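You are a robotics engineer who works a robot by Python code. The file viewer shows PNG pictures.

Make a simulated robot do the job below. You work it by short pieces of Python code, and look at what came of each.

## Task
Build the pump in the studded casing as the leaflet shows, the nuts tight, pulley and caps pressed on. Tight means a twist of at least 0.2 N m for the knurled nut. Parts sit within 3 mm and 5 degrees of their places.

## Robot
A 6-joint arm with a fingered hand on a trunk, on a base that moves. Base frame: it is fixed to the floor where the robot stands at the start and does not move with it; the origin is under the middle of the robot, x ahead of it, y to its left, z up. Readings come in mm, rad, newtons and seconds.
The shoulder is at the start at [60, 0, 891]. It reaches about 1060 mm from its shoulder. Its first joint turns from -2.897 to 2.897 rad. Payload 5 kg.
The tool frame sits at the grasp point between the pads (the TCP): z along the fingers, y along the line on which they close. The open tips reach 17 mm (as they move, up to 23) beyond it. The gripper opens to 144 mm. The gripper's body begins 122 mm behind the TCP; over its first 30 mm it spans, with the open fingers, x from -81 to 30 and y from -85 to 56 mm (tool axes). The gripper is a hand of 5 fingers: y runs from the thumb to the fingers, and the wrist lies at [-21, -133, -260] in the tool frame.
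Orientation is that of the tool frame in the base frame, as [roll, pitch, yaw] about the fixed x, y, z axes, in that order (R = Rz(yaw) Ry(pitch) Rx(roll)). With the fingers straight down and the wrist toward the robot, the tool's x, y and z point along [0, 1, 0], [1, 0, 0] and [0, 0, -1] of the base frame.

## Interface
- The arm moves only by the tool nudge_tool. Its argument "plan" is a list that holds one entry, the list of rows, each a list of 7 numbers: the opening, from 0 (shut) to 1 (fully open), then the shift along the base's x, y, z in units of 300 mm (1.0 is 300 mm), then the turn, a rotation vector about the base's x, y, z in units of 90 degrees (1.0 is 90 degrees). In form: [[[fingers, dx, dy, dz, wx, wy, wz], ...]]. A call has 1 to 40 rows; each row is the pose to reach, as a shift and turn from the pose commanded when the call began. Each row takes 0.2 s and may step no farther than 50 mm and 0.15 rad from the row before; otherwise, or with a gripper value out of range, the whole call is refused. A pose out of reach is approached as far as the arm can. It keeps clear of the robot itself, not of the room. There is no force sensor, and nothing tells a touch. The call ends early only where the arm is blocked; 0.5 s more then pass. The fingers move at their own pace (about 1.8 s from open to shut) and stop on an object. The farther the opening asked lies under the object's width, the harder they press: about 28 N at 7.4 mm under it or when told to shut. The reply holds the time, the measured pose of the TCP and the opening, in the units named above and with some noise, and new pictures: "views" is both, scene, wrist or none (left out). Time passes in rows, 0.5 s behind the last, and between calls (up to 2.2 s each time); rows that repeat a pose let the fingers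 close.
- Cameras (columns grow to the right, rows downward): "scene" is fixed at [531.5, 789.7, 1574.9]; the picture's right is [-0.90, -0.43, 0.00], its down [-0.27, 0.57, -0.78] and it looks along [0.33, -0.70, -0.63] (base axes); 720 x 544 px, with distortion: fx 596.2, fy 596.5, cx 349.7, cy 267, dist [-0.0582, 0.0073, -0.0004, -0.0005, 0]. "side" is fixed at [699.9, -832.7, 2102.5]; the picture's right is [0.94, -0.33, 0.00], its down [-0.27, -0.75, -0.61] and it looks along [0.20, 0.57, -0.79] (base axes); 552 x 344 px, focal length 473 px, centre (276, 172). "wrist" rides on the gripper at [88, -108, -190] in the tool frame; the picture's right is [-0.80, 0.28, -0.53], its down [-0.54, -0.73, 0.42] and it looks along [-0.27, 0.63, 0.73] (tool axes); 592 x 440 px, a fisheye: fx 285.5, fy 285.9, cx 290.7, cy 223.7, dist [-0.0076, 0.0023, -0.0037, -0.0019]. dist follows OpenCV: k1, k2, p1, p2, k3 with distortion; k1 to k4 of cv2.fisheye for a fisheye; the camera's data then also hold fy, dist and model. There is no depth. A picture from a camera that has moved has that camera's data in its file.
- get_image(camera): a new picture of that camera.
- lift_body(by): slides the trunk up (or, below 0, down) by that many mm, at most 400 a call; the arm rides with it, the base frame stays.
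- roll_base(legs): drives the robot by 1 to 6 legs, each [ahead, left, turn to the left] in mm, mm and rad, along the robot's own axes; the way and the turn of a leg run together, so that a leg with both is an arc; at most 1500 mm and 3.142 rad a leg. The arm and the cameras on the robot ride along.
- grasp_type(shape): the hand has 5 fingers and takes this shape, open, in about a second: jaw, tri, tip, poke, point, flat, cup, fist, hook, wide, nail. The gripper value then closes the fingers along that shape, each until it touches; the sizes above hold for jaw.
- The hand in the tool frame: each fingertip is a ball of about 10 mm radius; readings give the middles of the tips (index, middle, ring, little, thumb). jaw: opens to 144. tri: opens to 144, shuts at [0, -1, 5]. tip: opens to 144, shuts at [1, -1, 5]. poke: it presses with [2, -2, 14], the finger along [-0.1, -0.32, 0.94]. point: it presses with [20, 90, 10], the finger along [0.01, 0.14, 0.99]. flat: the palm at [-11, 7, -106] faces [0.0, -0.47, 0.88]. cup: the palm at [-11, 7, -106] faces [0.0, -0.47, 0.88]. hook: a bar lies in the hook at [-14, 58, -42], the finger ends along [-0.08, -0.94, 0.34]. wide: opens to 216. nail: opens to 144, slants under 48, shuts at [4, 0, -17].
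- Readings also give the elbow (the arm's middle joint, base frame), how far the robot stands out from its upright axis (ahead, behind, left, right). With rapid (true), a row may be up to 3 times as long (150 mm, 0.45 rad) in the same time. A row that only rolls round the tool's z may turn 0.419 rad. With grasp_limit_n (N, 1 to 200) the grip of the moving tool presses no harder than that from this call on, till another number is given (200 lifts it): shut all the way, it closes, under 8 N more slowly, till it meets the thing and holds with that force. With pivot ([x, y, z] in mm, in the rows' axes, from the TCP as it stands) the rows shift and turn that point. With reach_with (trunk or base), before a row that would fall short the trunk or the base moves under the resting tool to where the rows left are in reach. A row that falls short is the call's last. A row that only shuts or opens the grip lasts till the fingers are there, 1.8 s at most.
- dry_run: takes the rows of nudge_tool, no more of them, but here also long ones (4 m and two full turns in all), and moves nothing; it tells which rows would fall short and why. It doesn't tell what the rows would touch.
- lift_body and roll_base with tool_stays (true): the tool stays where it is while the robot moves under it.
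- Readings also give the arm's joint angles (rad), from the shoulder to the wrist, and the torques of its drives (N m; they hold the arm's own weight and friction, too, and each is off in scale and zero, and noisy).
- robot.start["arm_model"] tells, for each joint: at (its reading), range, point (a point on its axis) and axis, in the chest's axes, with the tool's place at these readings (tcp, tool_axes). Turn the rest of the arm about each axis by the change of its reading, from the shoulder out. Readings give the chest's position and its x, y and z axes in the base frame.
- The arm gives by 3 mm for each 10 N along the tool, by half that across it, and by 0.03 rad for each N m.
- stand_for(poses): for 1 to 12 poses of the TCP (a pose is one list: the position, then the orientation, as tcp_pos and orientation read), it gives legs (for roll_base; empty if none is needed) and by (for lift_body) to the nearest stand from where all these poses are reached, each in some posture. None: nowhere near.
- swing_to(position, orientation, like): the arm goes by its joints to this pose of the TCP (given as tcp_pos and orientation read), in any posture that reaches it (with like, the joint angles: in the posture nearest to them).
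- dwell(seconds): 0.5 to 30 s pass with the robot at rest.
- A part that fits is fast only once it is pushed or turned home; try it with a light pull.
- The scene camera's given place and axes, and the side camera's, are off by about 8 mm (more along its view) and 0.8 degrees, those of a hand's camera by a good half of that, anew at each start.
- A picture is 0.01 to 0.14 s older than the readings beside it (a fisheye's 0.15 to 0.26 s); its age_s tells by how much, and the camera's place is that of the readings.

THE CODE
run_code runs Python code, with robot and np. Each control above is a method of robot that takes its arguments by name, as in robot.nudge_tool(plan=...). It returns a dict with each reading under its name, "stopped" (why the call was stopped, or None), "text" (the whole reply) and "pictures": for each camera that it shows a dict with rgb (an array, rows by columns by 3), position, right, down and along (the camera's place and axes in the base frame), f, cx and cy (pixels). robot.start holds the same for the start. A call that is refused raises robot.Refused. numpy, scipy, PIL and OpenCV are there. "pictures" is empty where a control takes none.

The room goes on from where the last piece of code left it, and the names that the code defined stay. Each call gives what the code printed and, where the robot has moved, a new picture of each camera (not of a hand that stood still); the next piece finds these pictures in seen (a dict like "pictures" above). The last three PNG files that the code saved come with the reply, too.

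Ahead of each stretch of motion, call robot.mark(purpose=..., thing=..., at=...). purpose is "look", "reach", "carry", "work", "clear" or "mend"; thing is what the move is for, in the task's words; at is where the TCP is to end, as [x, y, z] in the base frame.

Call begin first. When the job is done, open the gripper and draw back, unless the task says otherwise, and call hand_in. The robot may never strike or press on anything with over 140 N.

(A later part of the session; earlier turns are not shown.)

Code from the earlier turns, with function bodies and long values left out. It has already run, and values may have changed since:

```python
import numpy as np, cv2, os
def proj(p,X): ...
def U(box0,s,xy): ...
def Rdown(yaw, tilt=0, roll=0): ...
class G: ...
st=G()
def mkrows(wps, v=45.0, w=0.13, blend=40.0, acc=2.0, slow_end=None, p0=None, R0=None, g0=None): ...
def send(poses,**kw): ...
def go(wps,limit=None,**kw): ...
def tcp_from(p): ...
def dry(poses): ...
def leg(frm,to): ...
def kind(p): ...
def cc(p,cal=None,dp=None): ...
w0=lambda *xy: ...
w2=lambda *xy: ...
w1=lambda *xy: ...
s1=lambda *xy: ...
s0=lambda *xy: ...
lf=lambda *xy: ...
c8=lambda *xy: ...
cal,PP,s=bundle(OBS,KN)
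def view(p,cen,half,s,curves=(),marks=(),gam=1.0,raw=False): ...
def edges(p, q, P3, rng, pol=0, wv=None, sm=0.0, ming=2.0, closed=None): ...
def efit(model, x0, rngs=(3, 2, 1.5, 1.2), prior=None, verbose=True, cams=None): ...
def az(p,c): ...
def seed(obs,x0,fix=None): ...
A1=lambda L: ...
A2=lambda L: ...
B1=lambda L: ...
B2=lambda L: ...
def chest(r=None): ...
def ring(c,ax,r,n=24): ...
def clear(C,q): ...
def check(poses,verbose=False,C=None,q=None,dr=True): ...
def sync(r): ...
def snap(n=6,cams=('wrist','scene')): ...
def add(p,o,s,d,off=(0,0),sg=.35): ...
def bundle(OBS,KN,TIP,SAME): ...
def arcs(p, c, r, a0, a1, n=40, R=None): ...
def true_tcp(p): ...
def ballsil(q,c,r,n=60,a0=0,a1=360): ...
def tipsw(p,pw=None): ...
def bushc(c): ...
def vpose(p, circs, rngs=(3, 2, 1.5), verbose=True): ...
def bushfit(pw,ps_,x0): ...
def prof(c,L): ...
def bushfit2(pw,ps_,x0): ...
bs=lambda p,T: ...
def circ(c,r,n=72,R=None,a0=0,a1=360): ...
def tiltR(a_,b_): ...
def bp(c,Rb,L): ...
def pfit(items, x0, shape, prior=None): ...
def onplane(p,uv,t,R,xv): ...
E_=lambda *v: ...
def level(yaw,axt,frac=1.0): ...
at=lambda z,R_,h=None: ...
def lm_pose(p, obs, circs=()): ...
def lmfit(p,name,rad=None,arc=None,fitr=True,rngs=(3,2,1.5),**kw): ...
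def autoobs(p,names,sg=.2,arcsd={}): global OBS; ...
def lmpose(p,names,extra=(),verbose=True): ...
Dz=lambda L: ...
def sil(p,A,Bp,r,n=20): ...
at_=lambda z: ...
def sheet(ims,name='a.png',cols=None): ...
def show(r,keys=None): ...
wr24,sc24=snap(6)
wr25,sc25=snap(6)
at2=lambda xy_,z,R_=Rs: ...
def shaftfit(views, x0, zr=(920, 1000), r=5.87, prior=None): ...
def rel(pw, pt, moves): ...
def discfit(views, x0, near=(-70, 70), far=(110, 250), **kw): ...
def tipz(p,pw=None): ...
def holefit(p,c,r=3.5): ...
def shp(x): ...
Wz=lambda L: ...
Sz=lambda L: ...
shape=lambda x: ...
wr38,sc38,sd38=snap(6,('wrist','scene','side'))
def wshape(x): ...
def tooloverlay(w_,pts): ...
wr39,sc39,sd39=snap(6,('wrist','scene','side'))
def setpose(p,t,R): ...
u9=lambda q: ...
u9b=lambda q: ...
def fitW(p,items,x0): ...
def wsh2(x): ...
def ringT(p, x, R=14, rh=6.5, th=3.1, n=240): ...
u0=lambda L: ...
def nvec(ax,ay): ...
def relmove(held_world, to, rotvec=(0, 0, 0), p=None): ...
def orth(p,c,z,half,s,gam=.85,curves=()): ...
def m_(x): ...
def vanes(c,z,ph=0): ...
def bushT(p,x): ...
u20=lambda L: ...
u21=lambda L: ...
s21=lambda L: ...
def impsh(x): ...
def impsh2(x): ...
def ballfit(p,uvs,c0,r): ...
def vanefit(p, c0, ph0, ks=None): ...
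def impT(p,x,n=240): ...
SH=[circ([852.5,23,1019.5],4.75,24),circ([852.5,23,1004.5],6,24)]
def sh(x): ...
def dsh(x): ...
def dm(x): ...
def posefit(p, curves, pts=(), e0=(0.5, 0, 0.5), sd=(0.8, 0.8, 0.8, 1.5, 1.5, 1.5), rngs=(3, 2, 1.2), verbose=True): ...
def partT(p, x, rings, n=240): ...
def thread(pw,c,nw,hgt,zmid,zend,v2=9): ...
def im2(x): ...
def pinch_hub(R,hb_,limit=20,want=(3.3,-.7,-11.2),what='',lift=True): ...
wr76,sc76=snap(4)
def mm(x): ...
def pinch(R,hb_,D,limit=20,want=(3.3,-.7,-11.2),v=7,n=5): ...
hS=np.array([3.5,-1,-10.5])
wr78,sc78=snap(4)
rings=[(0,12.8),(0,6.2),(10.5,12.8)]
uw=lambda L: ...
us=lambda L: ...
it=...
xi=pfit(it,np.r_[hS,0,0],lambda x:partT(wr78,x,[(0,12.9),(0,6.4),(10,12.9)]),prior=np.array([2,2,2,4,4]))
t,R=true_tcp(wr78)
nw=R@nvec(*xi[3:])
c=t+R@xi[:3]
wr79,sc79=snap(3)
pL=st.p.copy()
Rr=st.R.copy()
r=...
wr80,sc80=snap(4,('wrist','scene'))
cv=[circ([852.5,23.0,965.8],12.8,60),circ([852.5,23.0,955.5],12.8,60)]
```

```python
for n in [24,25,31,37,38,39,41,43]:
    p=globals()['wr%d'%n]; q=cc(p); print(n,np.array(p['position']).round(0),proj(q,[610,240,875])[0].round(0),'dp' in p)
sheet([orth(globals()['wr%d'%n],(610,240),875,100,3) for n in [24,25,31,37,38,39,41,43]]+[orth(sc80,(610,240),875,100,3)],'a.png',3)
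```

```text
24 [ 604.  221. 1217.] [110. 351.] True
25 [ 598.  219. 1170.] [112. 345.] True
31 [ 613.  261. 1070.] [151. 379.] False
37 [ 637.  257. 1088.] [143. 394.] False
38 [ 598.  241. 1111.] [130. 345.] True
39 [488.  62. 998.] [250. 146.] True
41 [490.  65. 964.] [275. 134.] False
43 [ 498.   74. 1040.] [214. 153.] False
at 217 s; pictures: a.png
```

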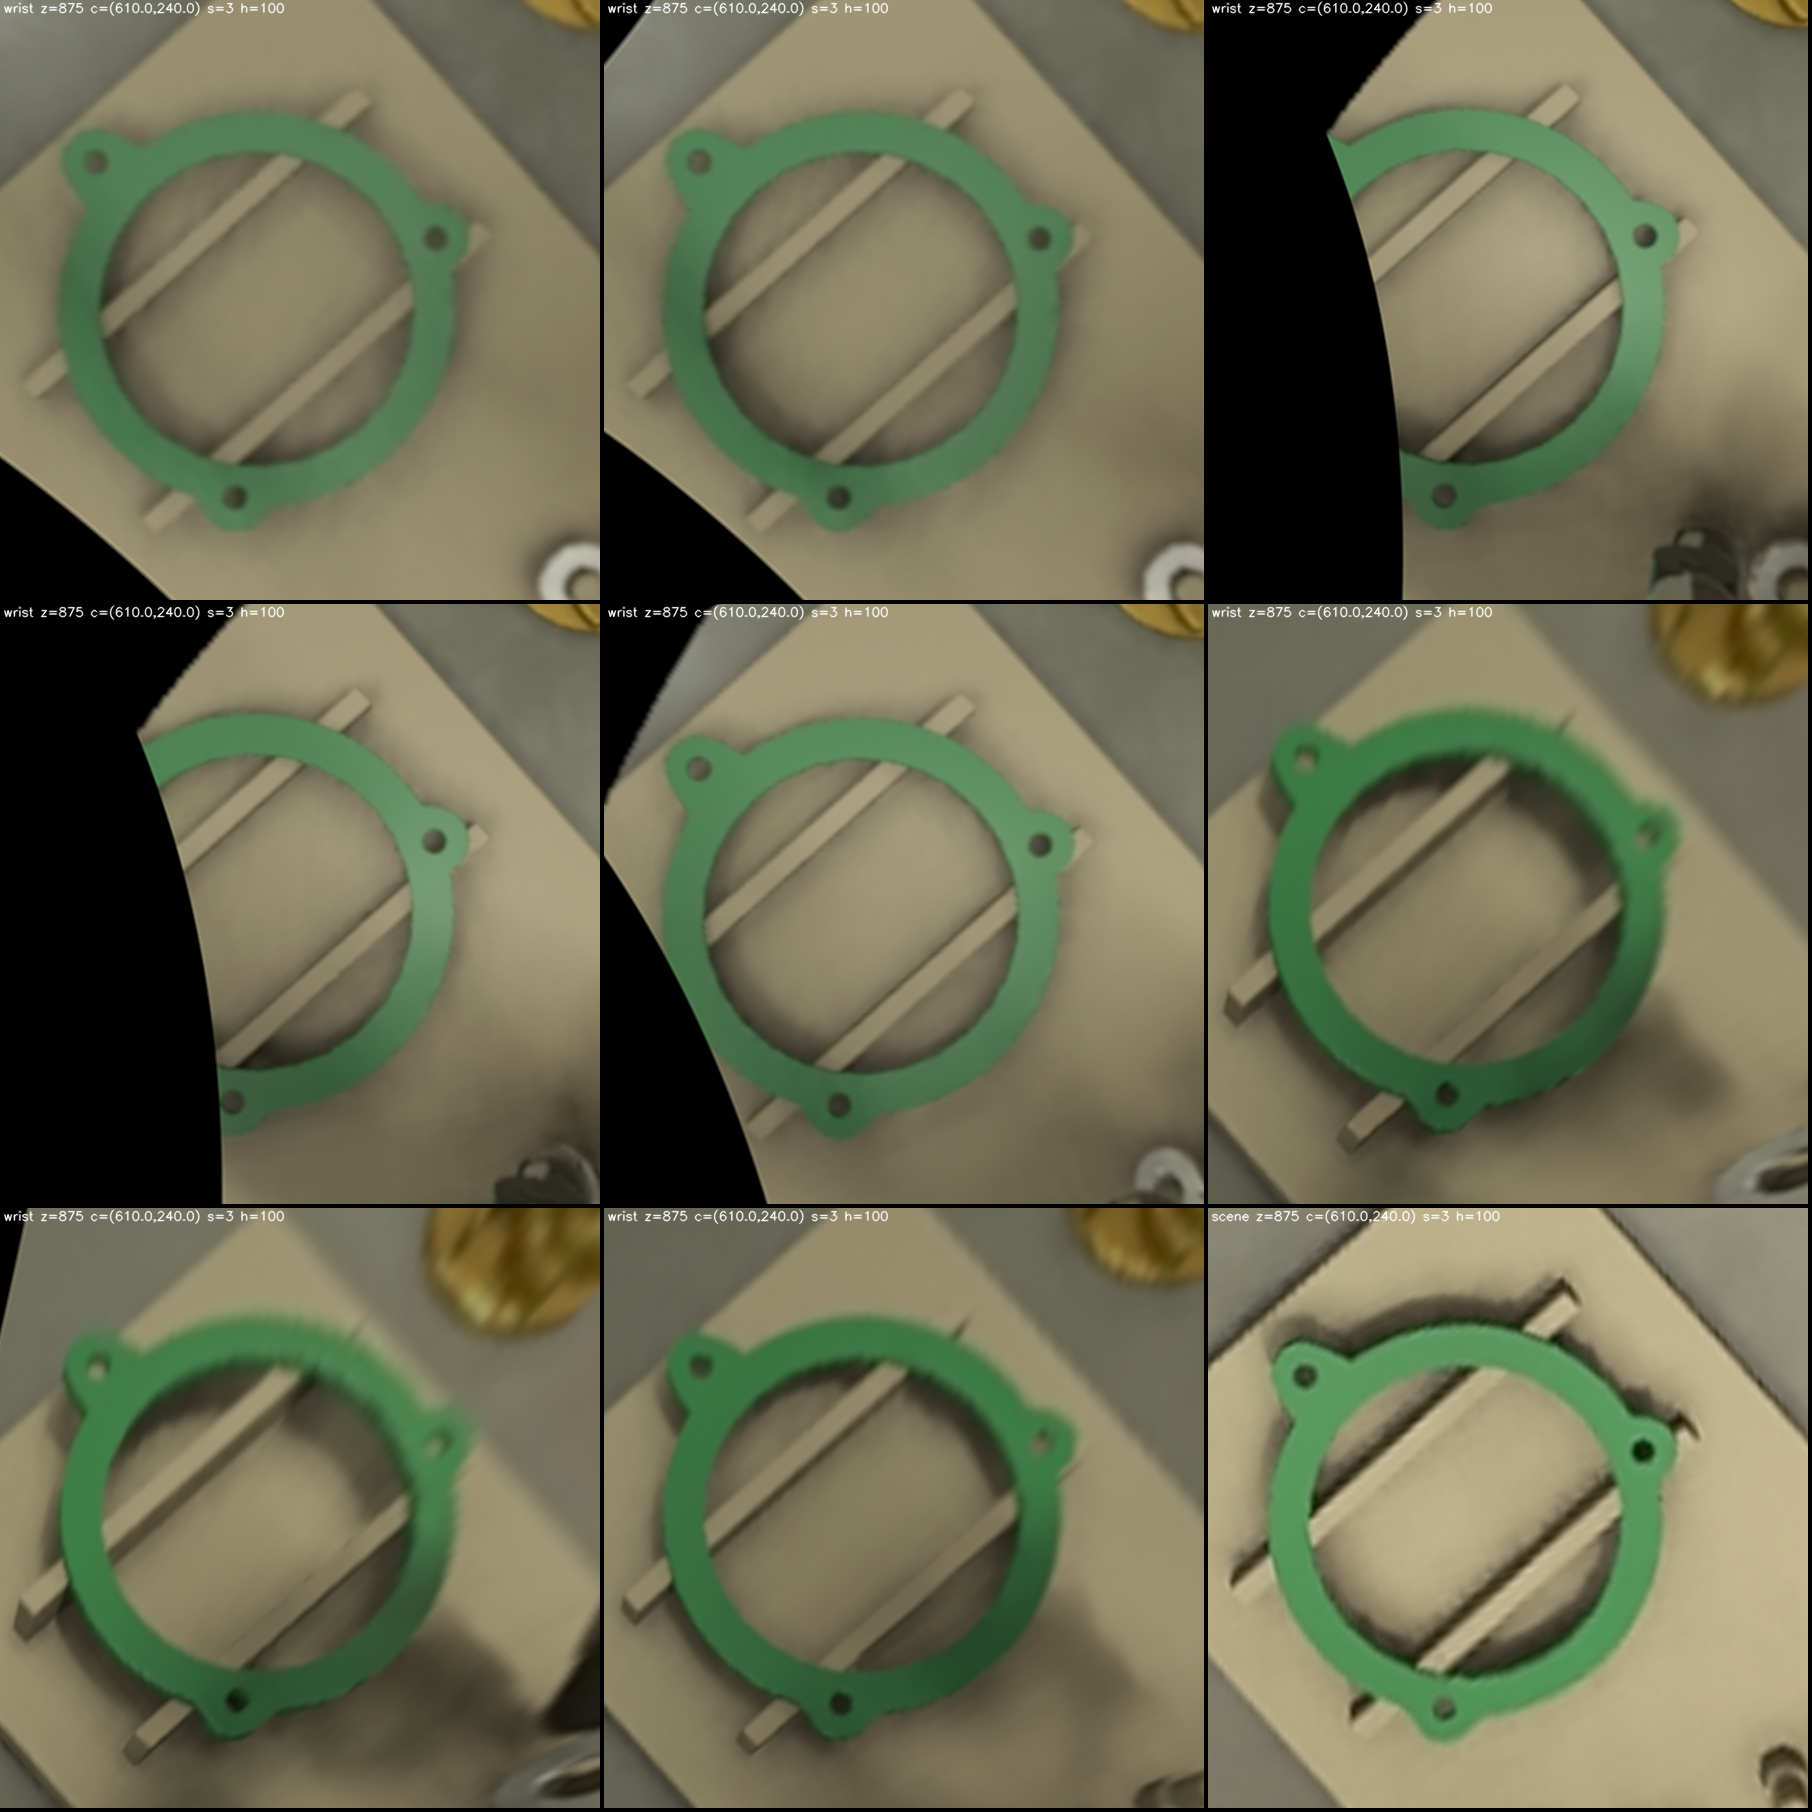

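```python
GR=np.array([-1.,1,0])
V=[wr24,wr25,wr38,wr39,sc80]
def gm(x):
    o=[]
    for p in V:
        for a0,a1 in [(35,125),(152,248),(278,368)]:
            o.append(dict(p=p,P=circ([x[0],x[1],x[2]],x[3],20,None,a0,a1),wv=GR))
        o.append(dict(p=p,P=circ([x[0],x[1],x[2]],x[4],72),wv=GR))
    return o
xg=efit(gm,[596,237.3,875.5,66,52.3],(3,2,1.2))
GH=[]
for h in [(588.3,174.2),(541.7,286),(655.3,260.7)]:
    x=efit(lambda x:[dict(p=p,P=circ([x[0],x[1],xg[2]],x[2],20),wv=GR) for p in [wr24,wr25,wr38,sc80]],[*h,4.3],(1.5,1.2,1)); GH.append(x)
    d=x[:2]-xg[:2]; print(np.linalg.norm(d).round(2),np.degrees(np.arctan2(d[1],d[0])).round(2))
def toolplane(pic,pw,x,yr,zr,s,gam=.6):
    t,R=true_tcp(pw); q=cc(pic)
    ys=np.arange(yr[0],yr[1],1/s); zs=np.arange(zr[0],zr[1],1/s)
    Y,Z=np.meshgrid(ys[::-1],zs); X=t+np.stack([np.full(Y.shape,x),Y,Z],-1).reshape(-1,3)@R.T
    uv=proj(q,X).reshape(*Y.shape,2).astype(np.float32)
    im=cv2.remap(pic.get('f32',pic['rgb'].astype(np.float32)),uv[...,0],uv[...,1],cv2.INTER_CUBIC); im=(255*np.clip(im/255,0,1)**gam).astype(np.uint8).copy()
    for y in range(int(np.ceil(yr[0]/10)*10),int(yr[1]),10):
        for z in range(int(np.ceil(zr[0]/10)*10),int(zr[1]),10):
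            cv2.circle(im,(int((yr[1]-y)*s),int((z-zr[0])*s)),2 if (y%50 or z%50) else 4,(0,255,255),-1)
        cv2.putText(im,str(y),(int((yr[1]-y)*s)-8,12),0,.35,(255,255,255),1)
    for z in range(int(np.ceil(zr[0]/10)*10),int(zr[1]),10): cv2.putText(im,str(z),(2,int((z-zr[0])*s)+3),0,.35,(255,255,255),1)
    return im
sheet([toolplane(sc78,wr78,5,(-90,100),(-110,15),7),toolplane(sc76,wr76,5,(-90,100),(-110,15),7)],'a.png',1)
```

```text
fit [595.52 236.63 876.17  65.71  51.83] +- [0.05 0.05 0.08 0.05 0.05] n [20, 20, 20, 72, 20, 20, 20, 72, 20, 17, 20, 71, 20, 20, 20, 72, 20, 20, 20, 72] med 0.182
fit [588.45 174.17   3.41] +- [0.12 0.13 0.09] n [20, 20, 19, 20] med 0.146
62.86 -96.46
fit [542.16 285.19   3.51] +- [0.13 0.15 0.1 ] n [20, 20, 20, 20] med 0.183
72.15 137.69
fit [654.92 259.87   3.36] +- [0.08 0.09 0.06] n [20, 20, 20, 20] med 0.12
63.79 21.37
at 217 s; pictures: a.png
```

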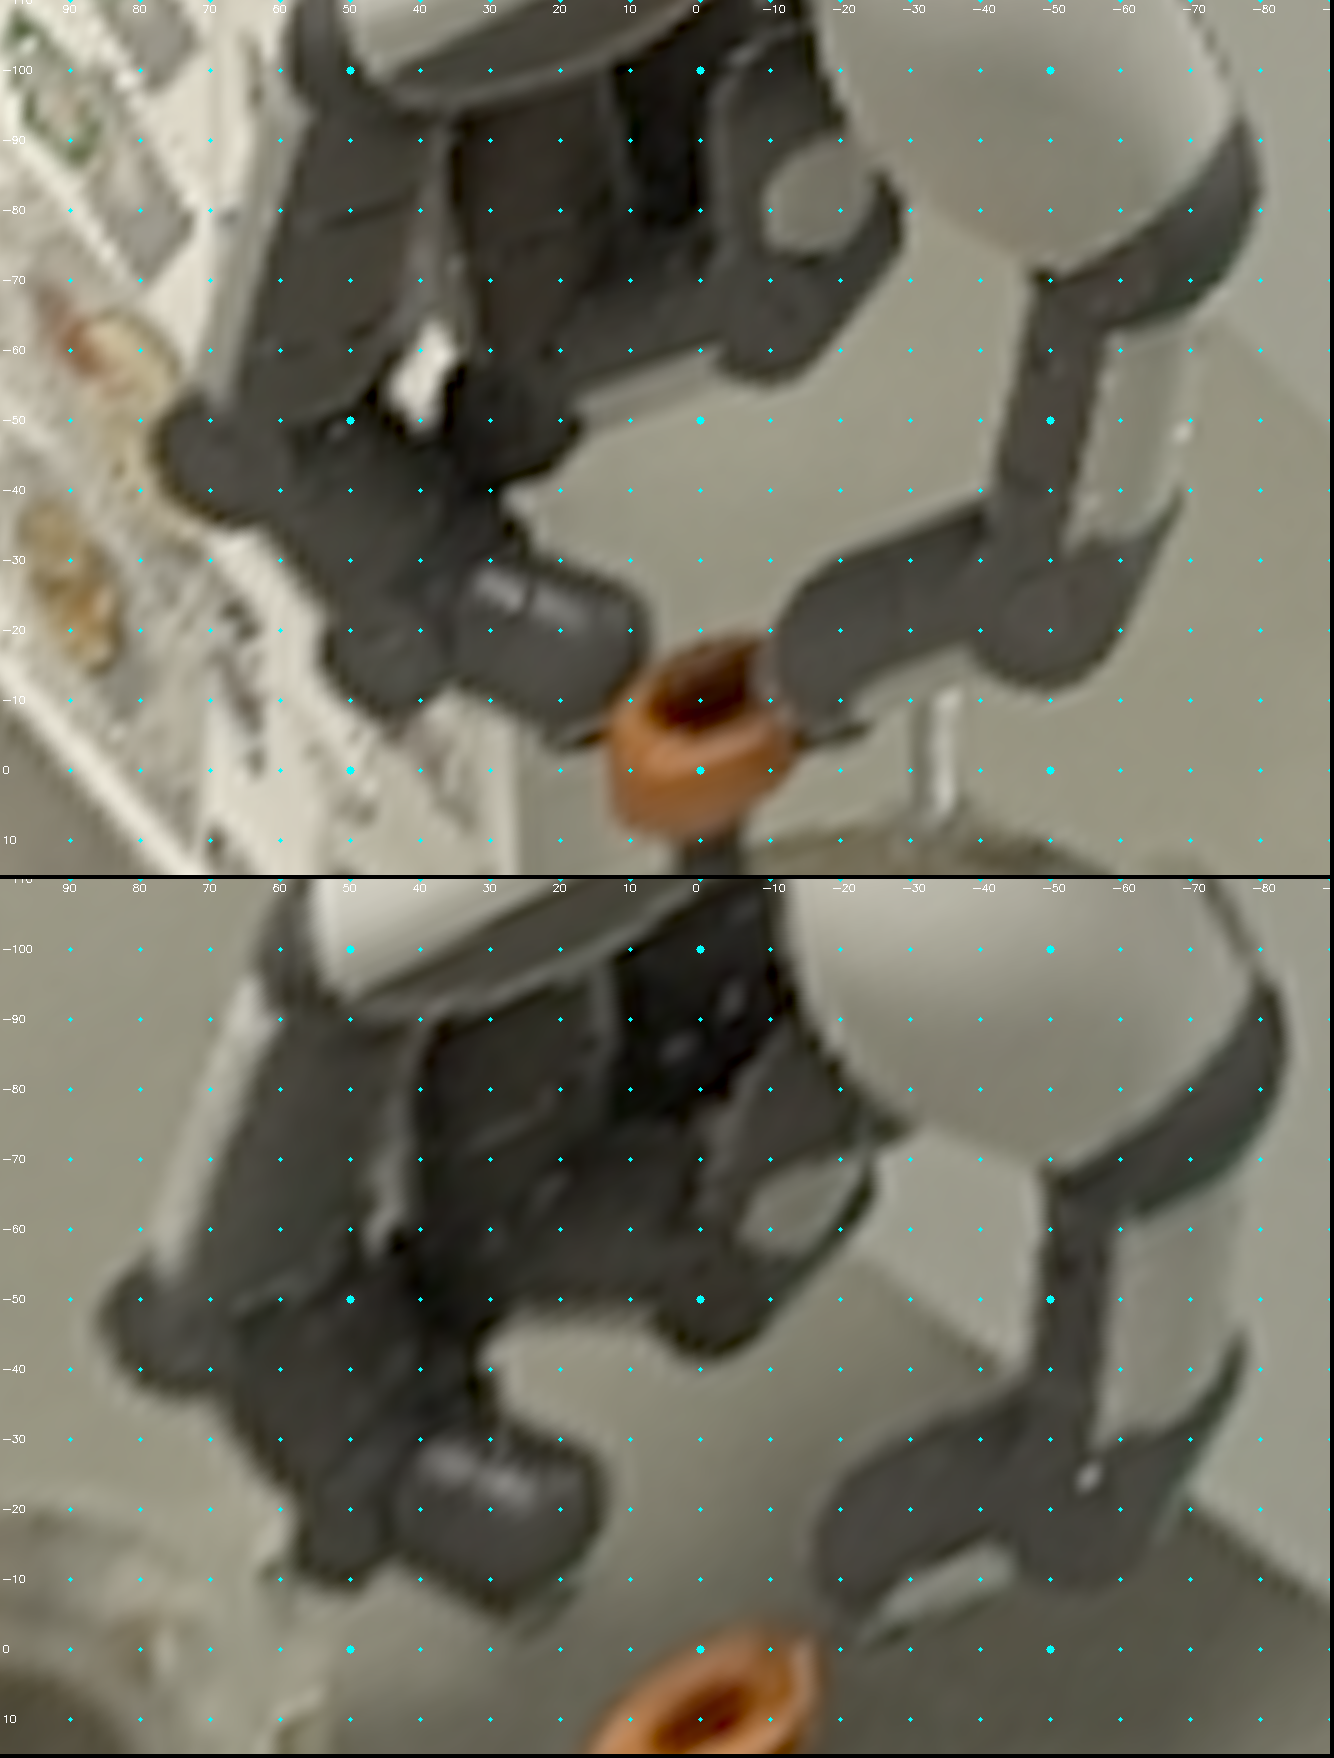

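```python
w,s_=snap(12,('wrist','scene'))
w['dp']=wr80['dp']; setpose(w,*true_tcp(wr80))
t,R=true_tcp(wr80); ft=np.array(st.last['fingertips']); print(ft)
def sph(p,cw,r):
    d=cw-np.array(cc(p)['position']); d/=np.linalg.norm(d); e1=np.cross(d,[0,0,1.]); e1/=np.linalg.norm(e1); M=np.stack([e1,np.cross(d,e1),d],1); return circ(cw,r,40,M)
I=t+R@ft[0]; T=t+R@ft[4]
nI=np.array([t+R@(ft[0]+[x,-6.3,9.7]) for x in np.linspace(-4,4,5)]); nT=np.array([t+R@(ft[4]+[x,6.3,12.3]) for x in np.linspace(-7,7,8)])
sheet([view(w,I,24,18,[sph(w,I,10),nI],gam=.6),view(s_,I+[0,0,-4],14,30,[sph(s_,I,10),nI],gam=.6),view(w,T,24,18,[sph(w,T,10),nT],gam=.6),view(s_,T+[-5,0,-4],14,30,[sph(s_,T,10),nT],gam=.6)],'a.png',2)
```

```text
cam-tcp err [2.16 0.66 0.47] [-0.003 -0.001 -0.001]
[[  2.9  26.5 -16.3]
 [-12.1  -6.6 -66.9]
 [-35.5  -9.7 -79.4]
 [-50.8 -11.5 -88.6]
 [  2.9 -26.9 -17.5]]
at 217 s; pictures: a.png
```

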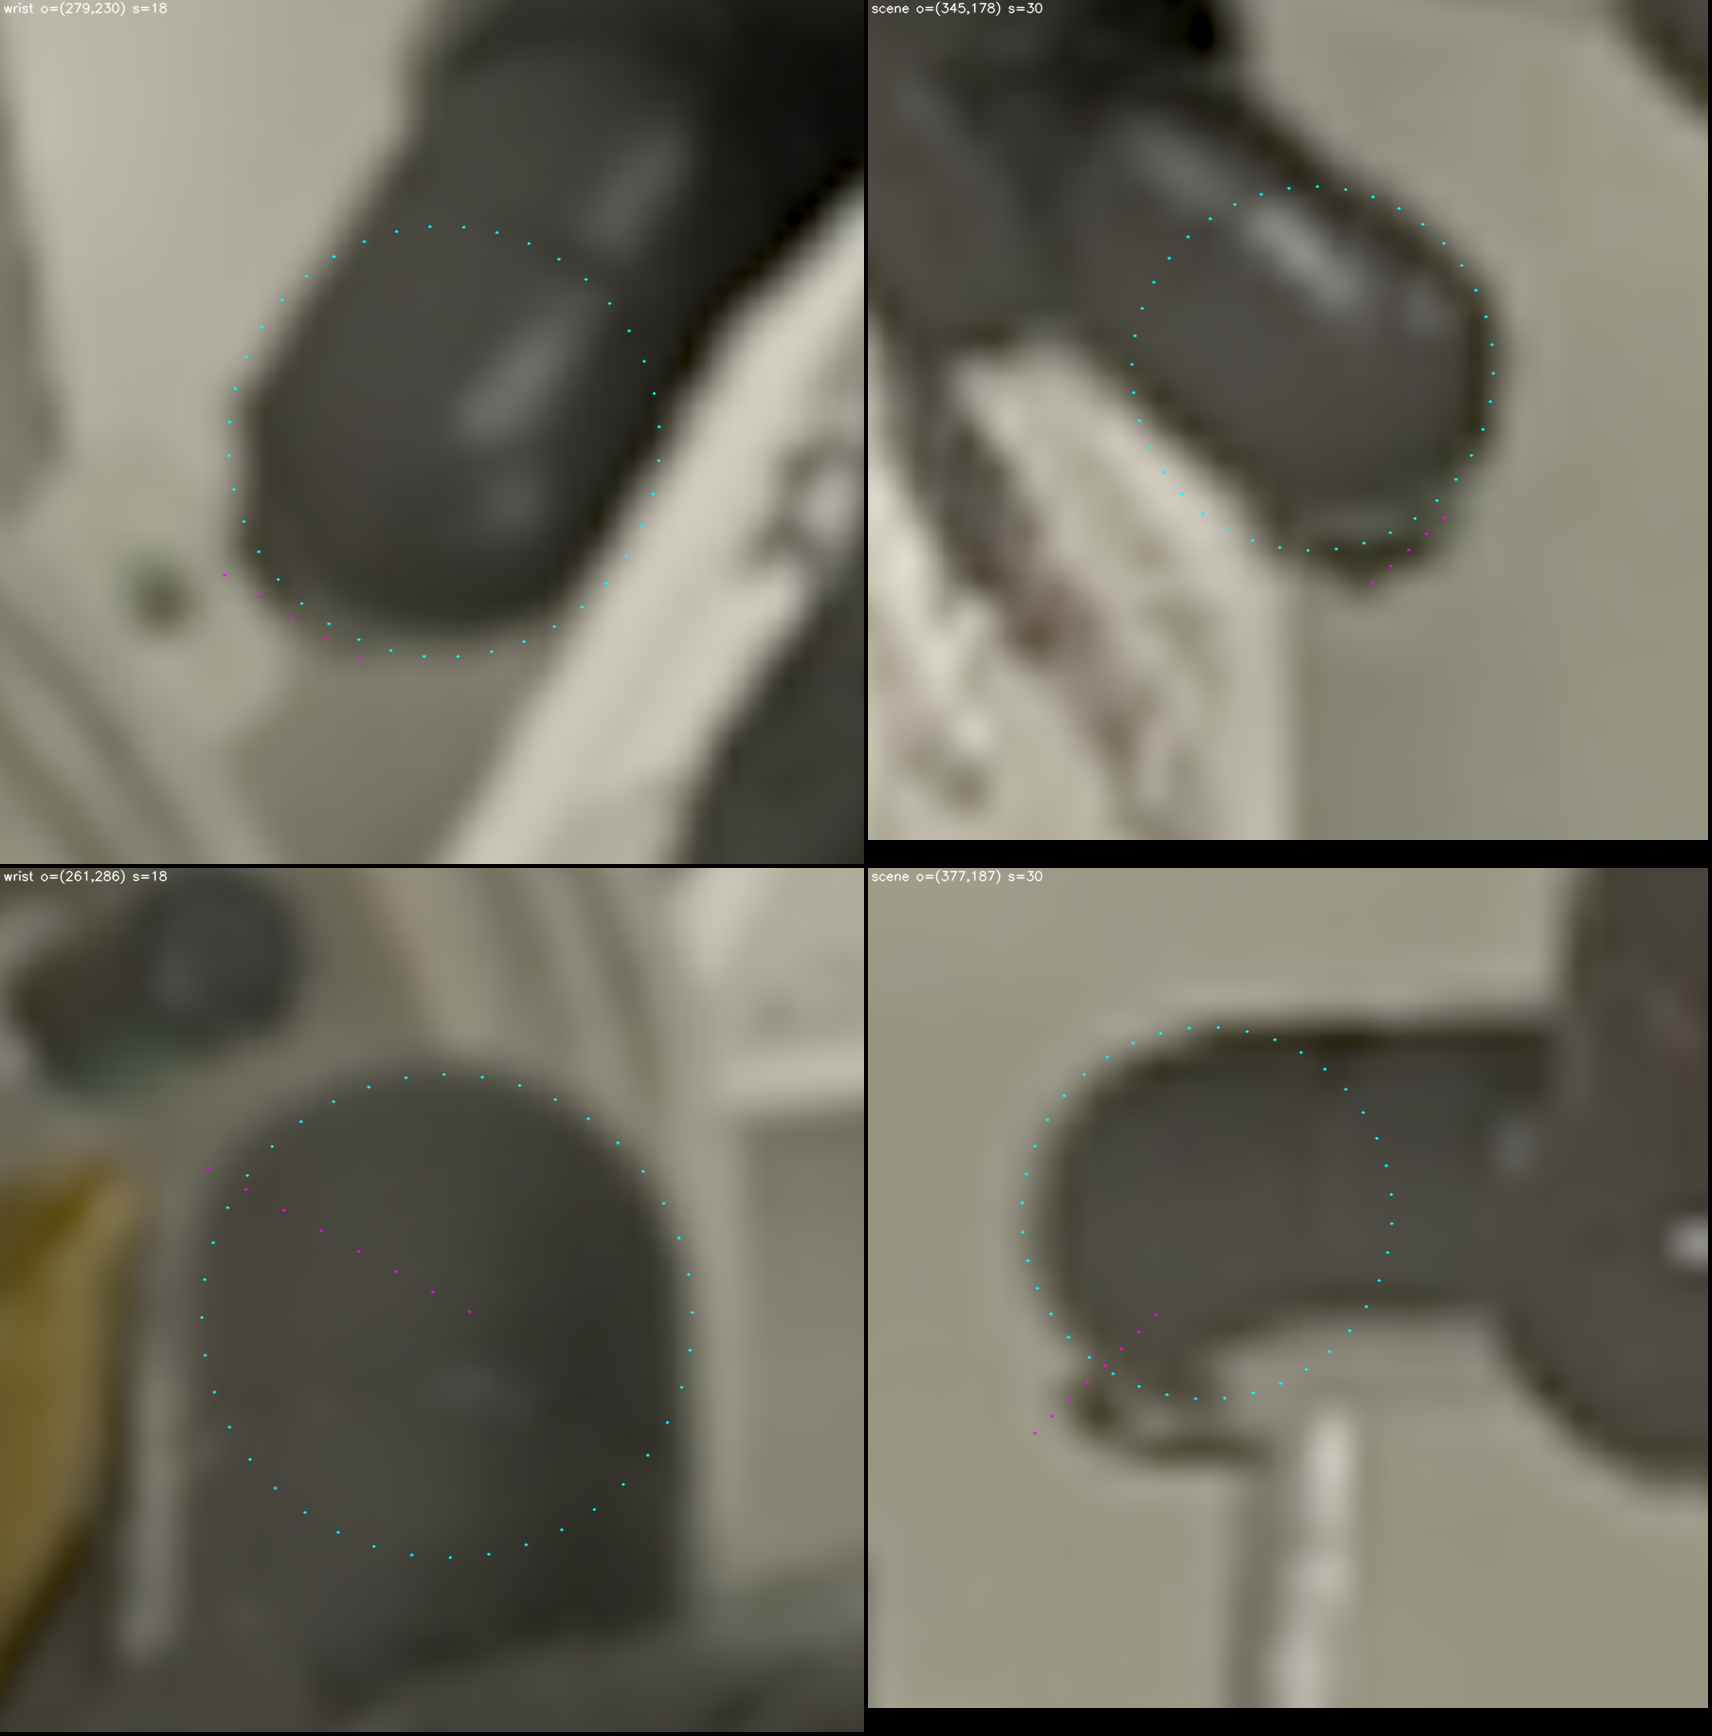

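```python
gc_=np.array([595.5,236.6,876.2])
for yaw in (-64,-22,-15,-8,105,170):
    print('== yaw',yaw)
    ps=mkrows([((620,200,1020),Rdown(yaw),140),((595.5,236.6,882),Rdown(yaw),140)],v=45)
    try:
        q=check(ps)
        ps2=mkrows([((600,230,1030),Rdown(yaw),140),((852.5,23,1040),Rdown(yaw),140),((852.5,23,975),Rdown(yaw),140)],v=45,p0=ps[-1][0],R0=ps[-1][1])
        check(ps2,q=q,dr=False)
    except Exception as e: print(e)
```

```text
== yaw -64
    [596. 237. 882.] [-1.42  1.51  0.21 -1.42  2.74  1.57] 0.007 (450, 386, 326)
n 13 min clear [275  99 325] max dq 0.25 min|q6| 1.12 q end [-1.42  1.51  0.    0.21 -1.42  2.74  1.57]
would fall short: row 13 (row 13: the arm is stretched; short by 7.0 mm and 0.017 rad; no clear posture reaches the last pose from here; it does with the base 71.0 mm ahead and 71.0 to the left; it does with the tool turned by [0.244, 0.122, 0.0] rad about the base axes; with reach_with the robot looks for a place from which the rows are in reach)
    [596. 236. 888.] [-1.42  1.5   0.21 -1.44  2.77  1.54] 0.006 (452, 387, 326)
    [596. 236. 906.] [-1.42  1.48  0.21 -1.53  2.86  1.45] 0.002 (456, 390, 325)
    [598. 233. 955.] [-1.41  1.34  0.34 -1.53  2.86  1.45] 0.002 (474, 395, 325)
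    [598. 232. 980.] [-1.41  1.28  0.4  -1.53  2.86  1.45] 0.008 (482, 398, 327)
    [ 600.  230. 1004.] [-1.41  1.21  0.46 -1.53  2.86  1.45] 0.015 (490, 400, 328)
n 16 min clear [241  80 271] max dq 0.34 min|q6| 1.72 q end [-1.    0.59  0.    1.64 -0.96  1.72  2.03]
== yaw -22
n 12 min clear [276 101 360] max dq 0.16 min|q6| 1.11 q end [-1.51  1.06  0.    1.06 -1.06  1.73  1.8 ]
every row is in reach
n 16 min clear [251  77 354] max dq 0.17 min|q6| 1.23 q end [-1.06  0.38  0.    1.97 -1.1   1.23  1.85]
== yaw -15
n 12 min clear [276 101 360] max dq 0.14 min|q6| 1.11 q end [-1.51  1.01  0.    1.15 -1.06  1.62  1.79]
every row is in reach
n 16 min clear [250  78 361] max dq 0.16 min|q6| 1.14 q end [-1.06  0.34  0.    2.03 -1.13  1.14  1.82]
== yaw -8
n 12 min clear [276 101 360] max dq 0.13 min|q6| 1.1 q end [-1.52  0.96  0.    1.24 -1.07  1.5   1.78]
every row is in reach
n 16 min clear [248  80 357] max dq 0.15 min|q6| 1.04 q end [-1.05  0.3   0.    2.08 -1.16  1.04  1.79]
== yaw 105
n 20 min clear [271  96 358] max dq 0.42 min|q6| 0.25 q end [-1.22  0.65  0.    1.81  1.23  0.25 -1.63]
every row is in reach
n 16 min clear [127  89 324] max dq 0.16 min|q6| 0.26 q end [-0.54  0.28  0.    2.12  0.83  0.75 -2.04]
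== yaw 170
n 29 min clear [269  94 309] max dq 0.5 min|q6| 0.24 q end [-1.11  0.95  0.    1.25  0.39  1.28 -2.36]
every row is in reach
n 16 min clear [ 73  69 255] max dq 0.08 min|q6| 1.29 q end [-0.59  0.6   0.    1.61  0.08  1.6  -2.84]
at 217 s; pictures: scene, wrist, side
```

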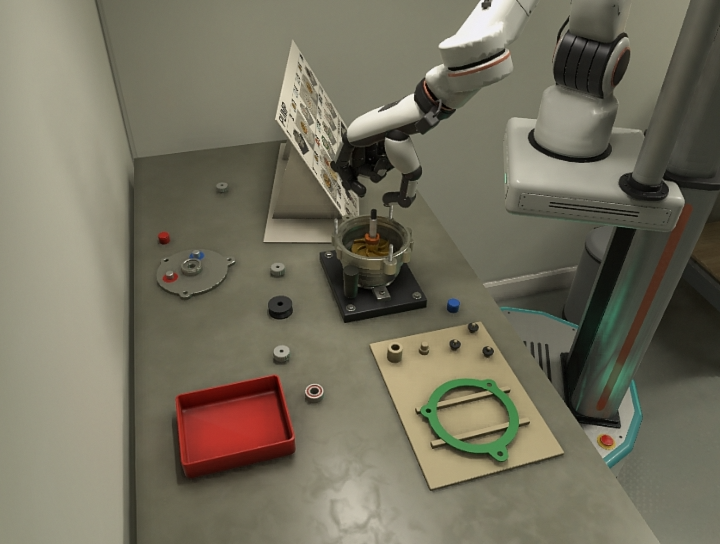

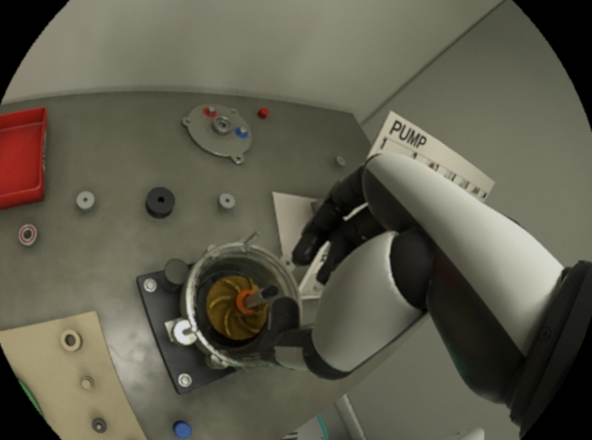

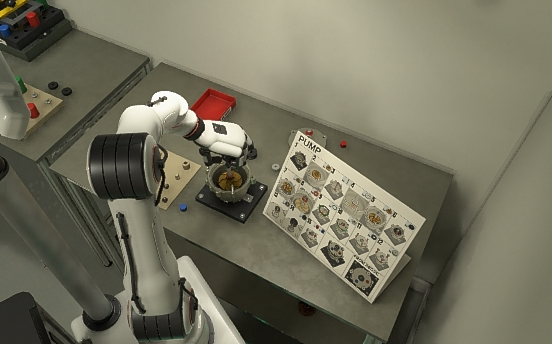

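```python
Rg=Rdown(-15)
robot.mark(purpose="reach",thing="green gasket",at=[595,237,882])
ps=mkrows([((800,75,1042),Rdown(-8),50),((610,225,1000),Rg,135),((595.2,236.8,915),Rg,144)],v=45,blend=[30,50],slow_end=(10,20))
check(ps)
r=send(ps)
r=robot.grasp_type(shape='tri'); st.gap=144; show(r); st.last=r
print(np.array(r['fingertips']))
wr81,sc81=snap(5)
sheet([view(wr81,(270,270),(150,130),4),view(sc81,(595,237,900),(75,65),6.5)],'a.png',2)
```

```text
n 12 min clear [276 101 359] max dq 0.15 min|q6| 1.11 q end [-1.51  0.96  0.    1.15 -1.08  1.67  1.75]
every row is in reach
t 220.3 tcp [595.6, 237.2, 914.7] yaw -15.2 gap 138.1 q [-1.51  0.96  1.15 -1.08  1.68  1.74] tq [  0.6 -24.5 -17.   -1.6   0.1   0. ] chest 1180.1 tips [-0.2, 79.6, 3.7] [-12.1, -6.6, -66.9] [0.8, -83.6, 3.7]
  rows 12 err [ 0.4  0.4 -0.3] [-0.004 -0.003 -0.003]
t 221.2 tcp [595.9, 237.2, 914.8] yaw -15.1 gap 136.6 q [-1.51  0.96  1.15 -1.08  1.67  1.74] tq [ -0.6 -23.8 -17.4  -1.7   0.2  -0. ] chest 1180.1 tips [11.0, 79.8, 5.0] [-12.3, 73.7, 6.0] [0.8, -83.6, 3.7]
[[ 11.   79.8   5. ]
 [-12.3  73.7   6. ]
 [-35.5  -9.7 -79.4]
 [-50.8 -11.5 -88.6]
 [  0.8 -83.6   3.7]]
  cam-tcp err [-0.09 -0.38  1.14] [-0.004 -0.002  0.002]
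scaled 0.8703618873110398
at 221 s; pictures: scene, wrist, side, a.png
```

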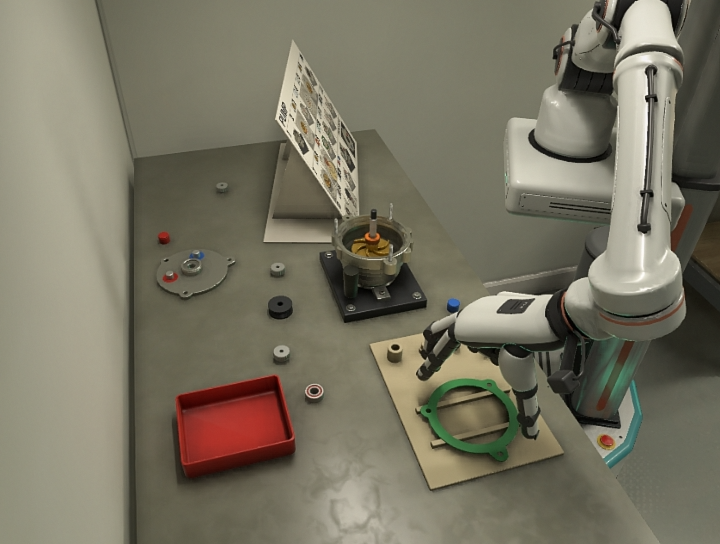

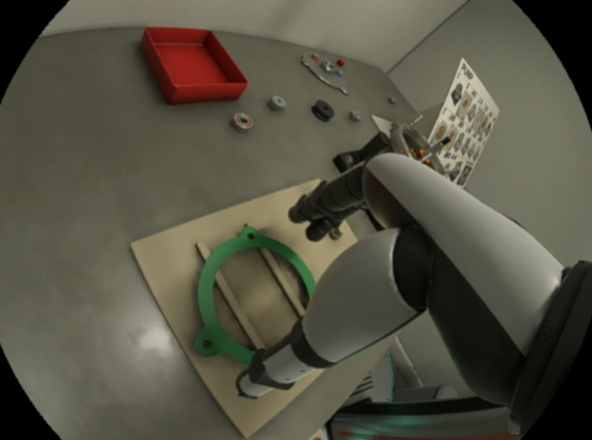

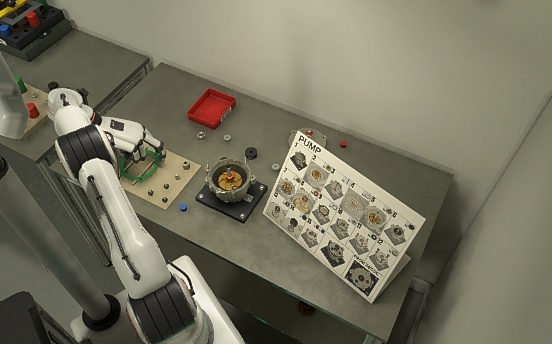

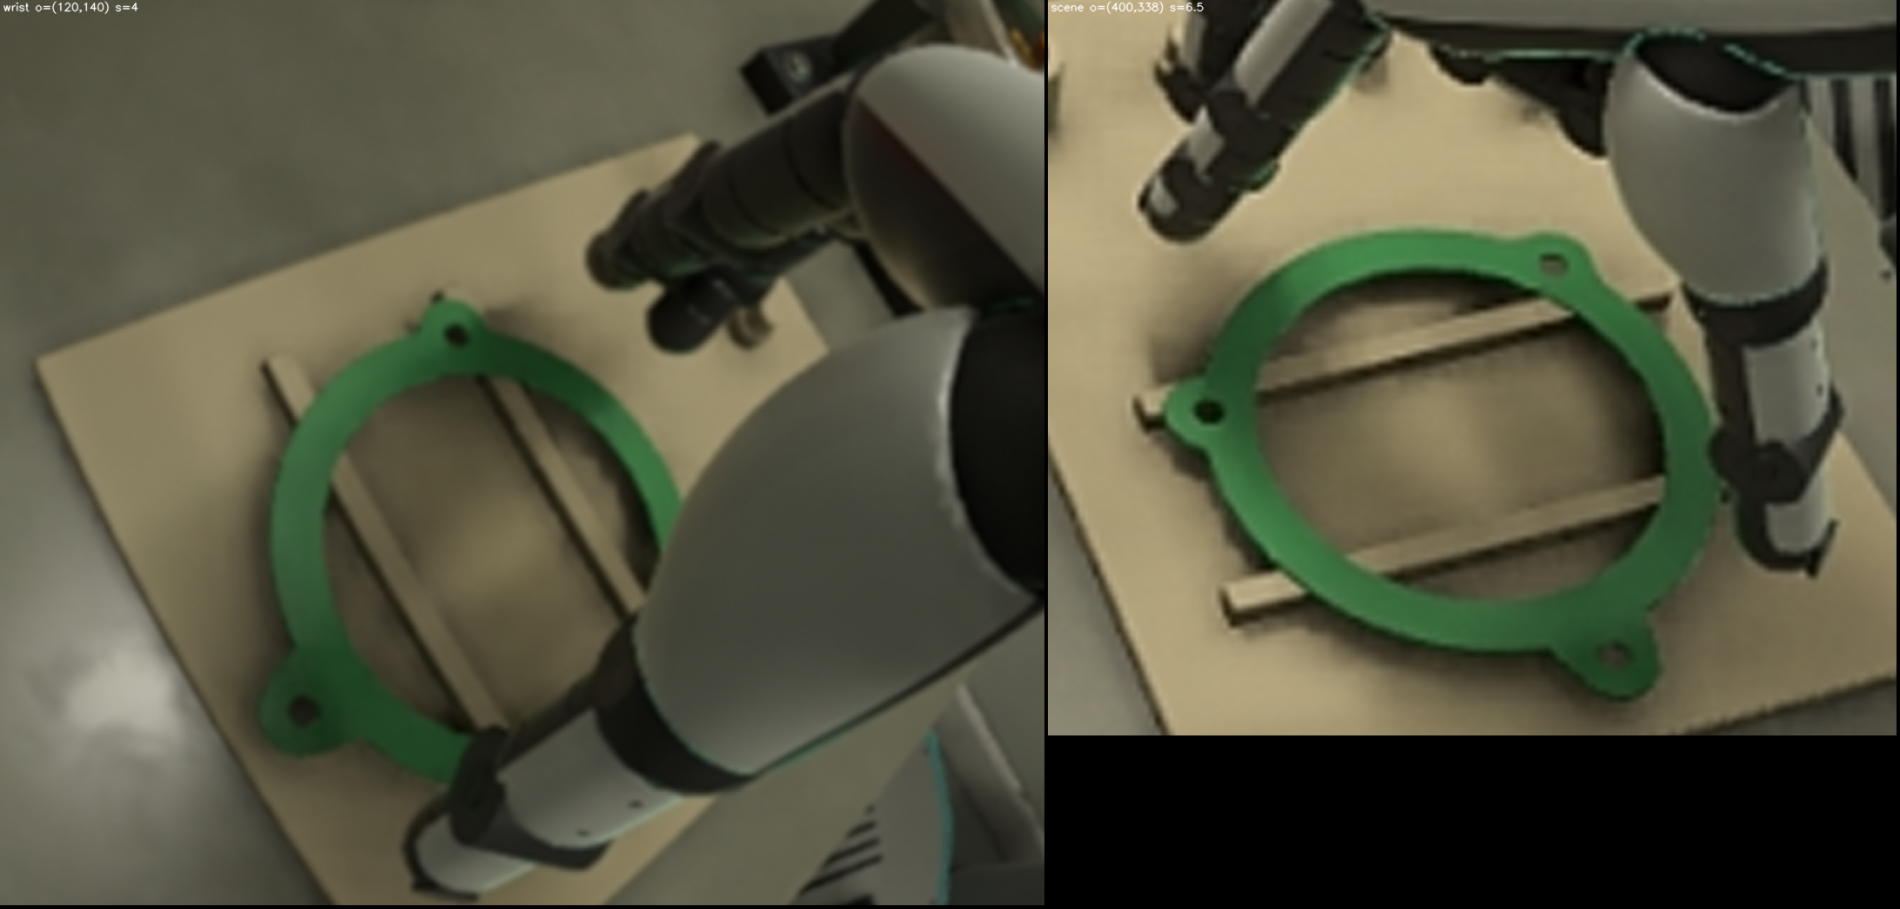

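```python
g=robot.get_image(camera='wrist'); print(g.keys()); print(g.get('fingertips'))
cur=[(circ(xg[:3],xg[3],24,None,35,125),dict(wv=GR)),(circ(xg[:3],xg[4],50,None,-40,160),dict(wv=GR)),(circ(xg[:3],xg[3],12,None,-50,8),dict(wv=GR))]
uvb,_=lmfit(wr81,'bear',rad=13.5)
t,R=posefit(wr81,cur,pts=[(PP['bear'],uvb)])
print(R.T@(xg[:3]-t))
sheet([toolplane(sc81,wr81,11,(20,120),(-110,25),6),toolplane(sc81,wr81,0,(-120,-20),(-110,25),6),view(wr81,(250,300),80,5,[c[0] for c in cur])],'a.png',3)
```

```text
dict_keys(['stopped', 'text', 'taken', 'pictures'])
None
dp [ 0.52  0.73 -0.33  0.07 -0.55 -3.01] true-cmd [0.43 0.35 0.81] n [24, 50, 12] med 0.2
[-0.393 -0.09  39.642]
scaled 0.9443339960238568
at 221 s; pictures: a.png
```

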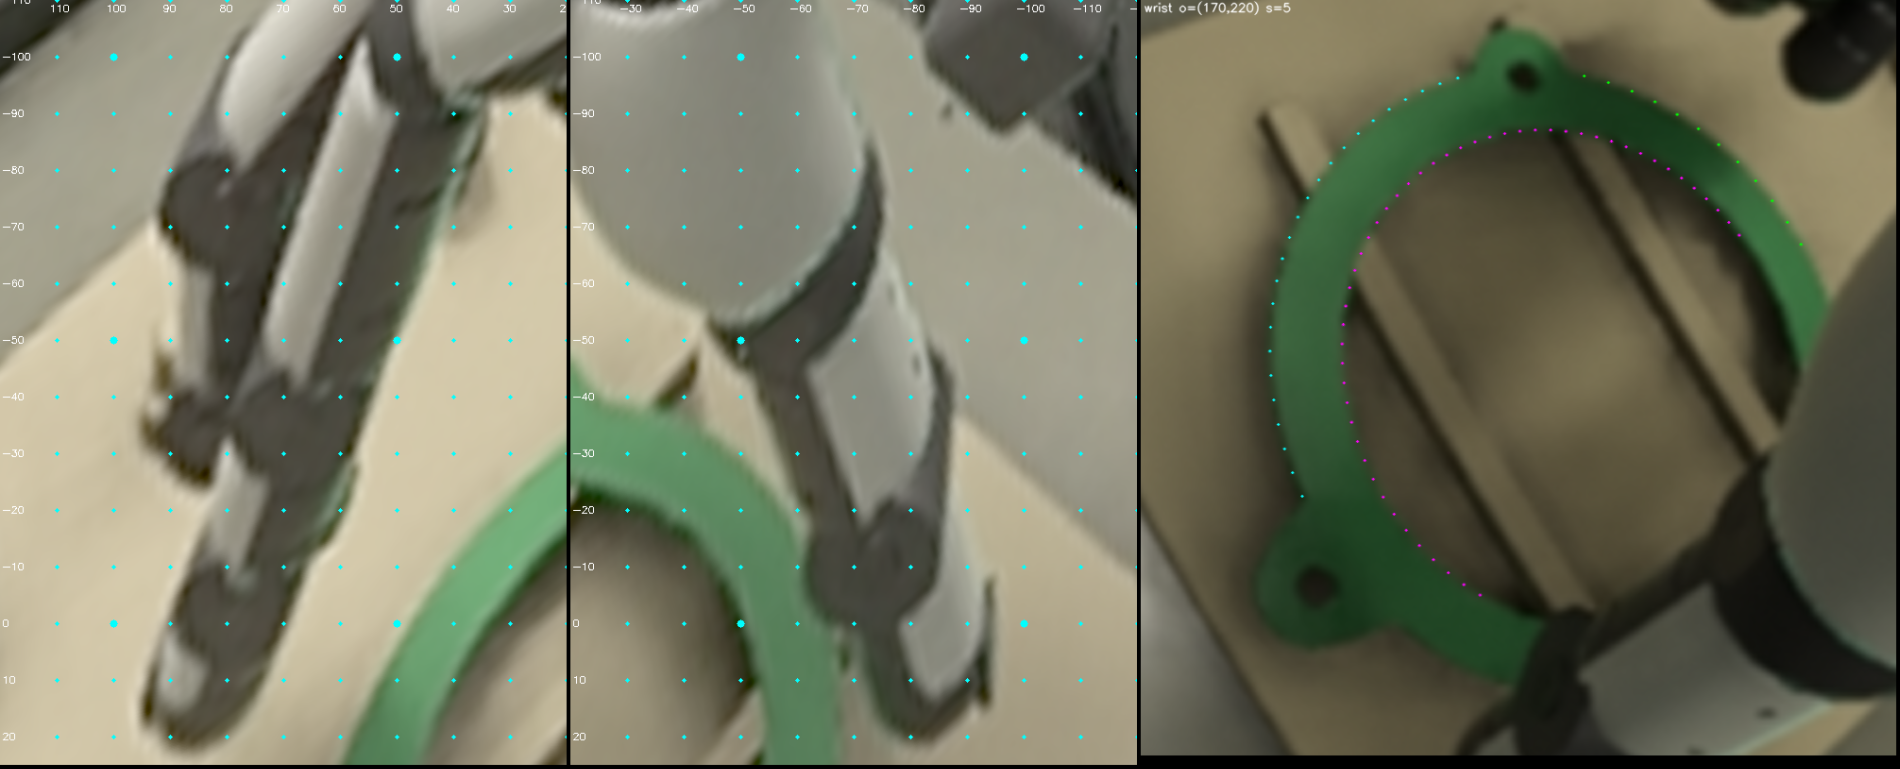

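```python
w,=snap(5,('wrist',)); setpose(w,t,R)
cs=[sph(w,t+R@np.array(v),9.5) for v in [(11,79.8,5),(-12.3,73.7,6),(-12.3,82,6),(.8,-83.6,3.7)]]
sheet([view(w,(315,215),40,11,cs,gam=.6),view(w,(260,380),35,11,cs,gam=.6)],'a.png',2)
g=robot.dry_run(plan=[[[1,0,0,0,0,0,0]]]); print(g.keys())
```

```text
cam-tcp err [-0.09 -0.38  1.14] [-0.004 -0.002  0.002]
dict_keys(['stopped', 'text', 'every row is in reach', 'fingertips at the last pose, as now bent (base frame)', 'pictures'])
at 221 s; pictures: scene, wrist, side, a.png
```

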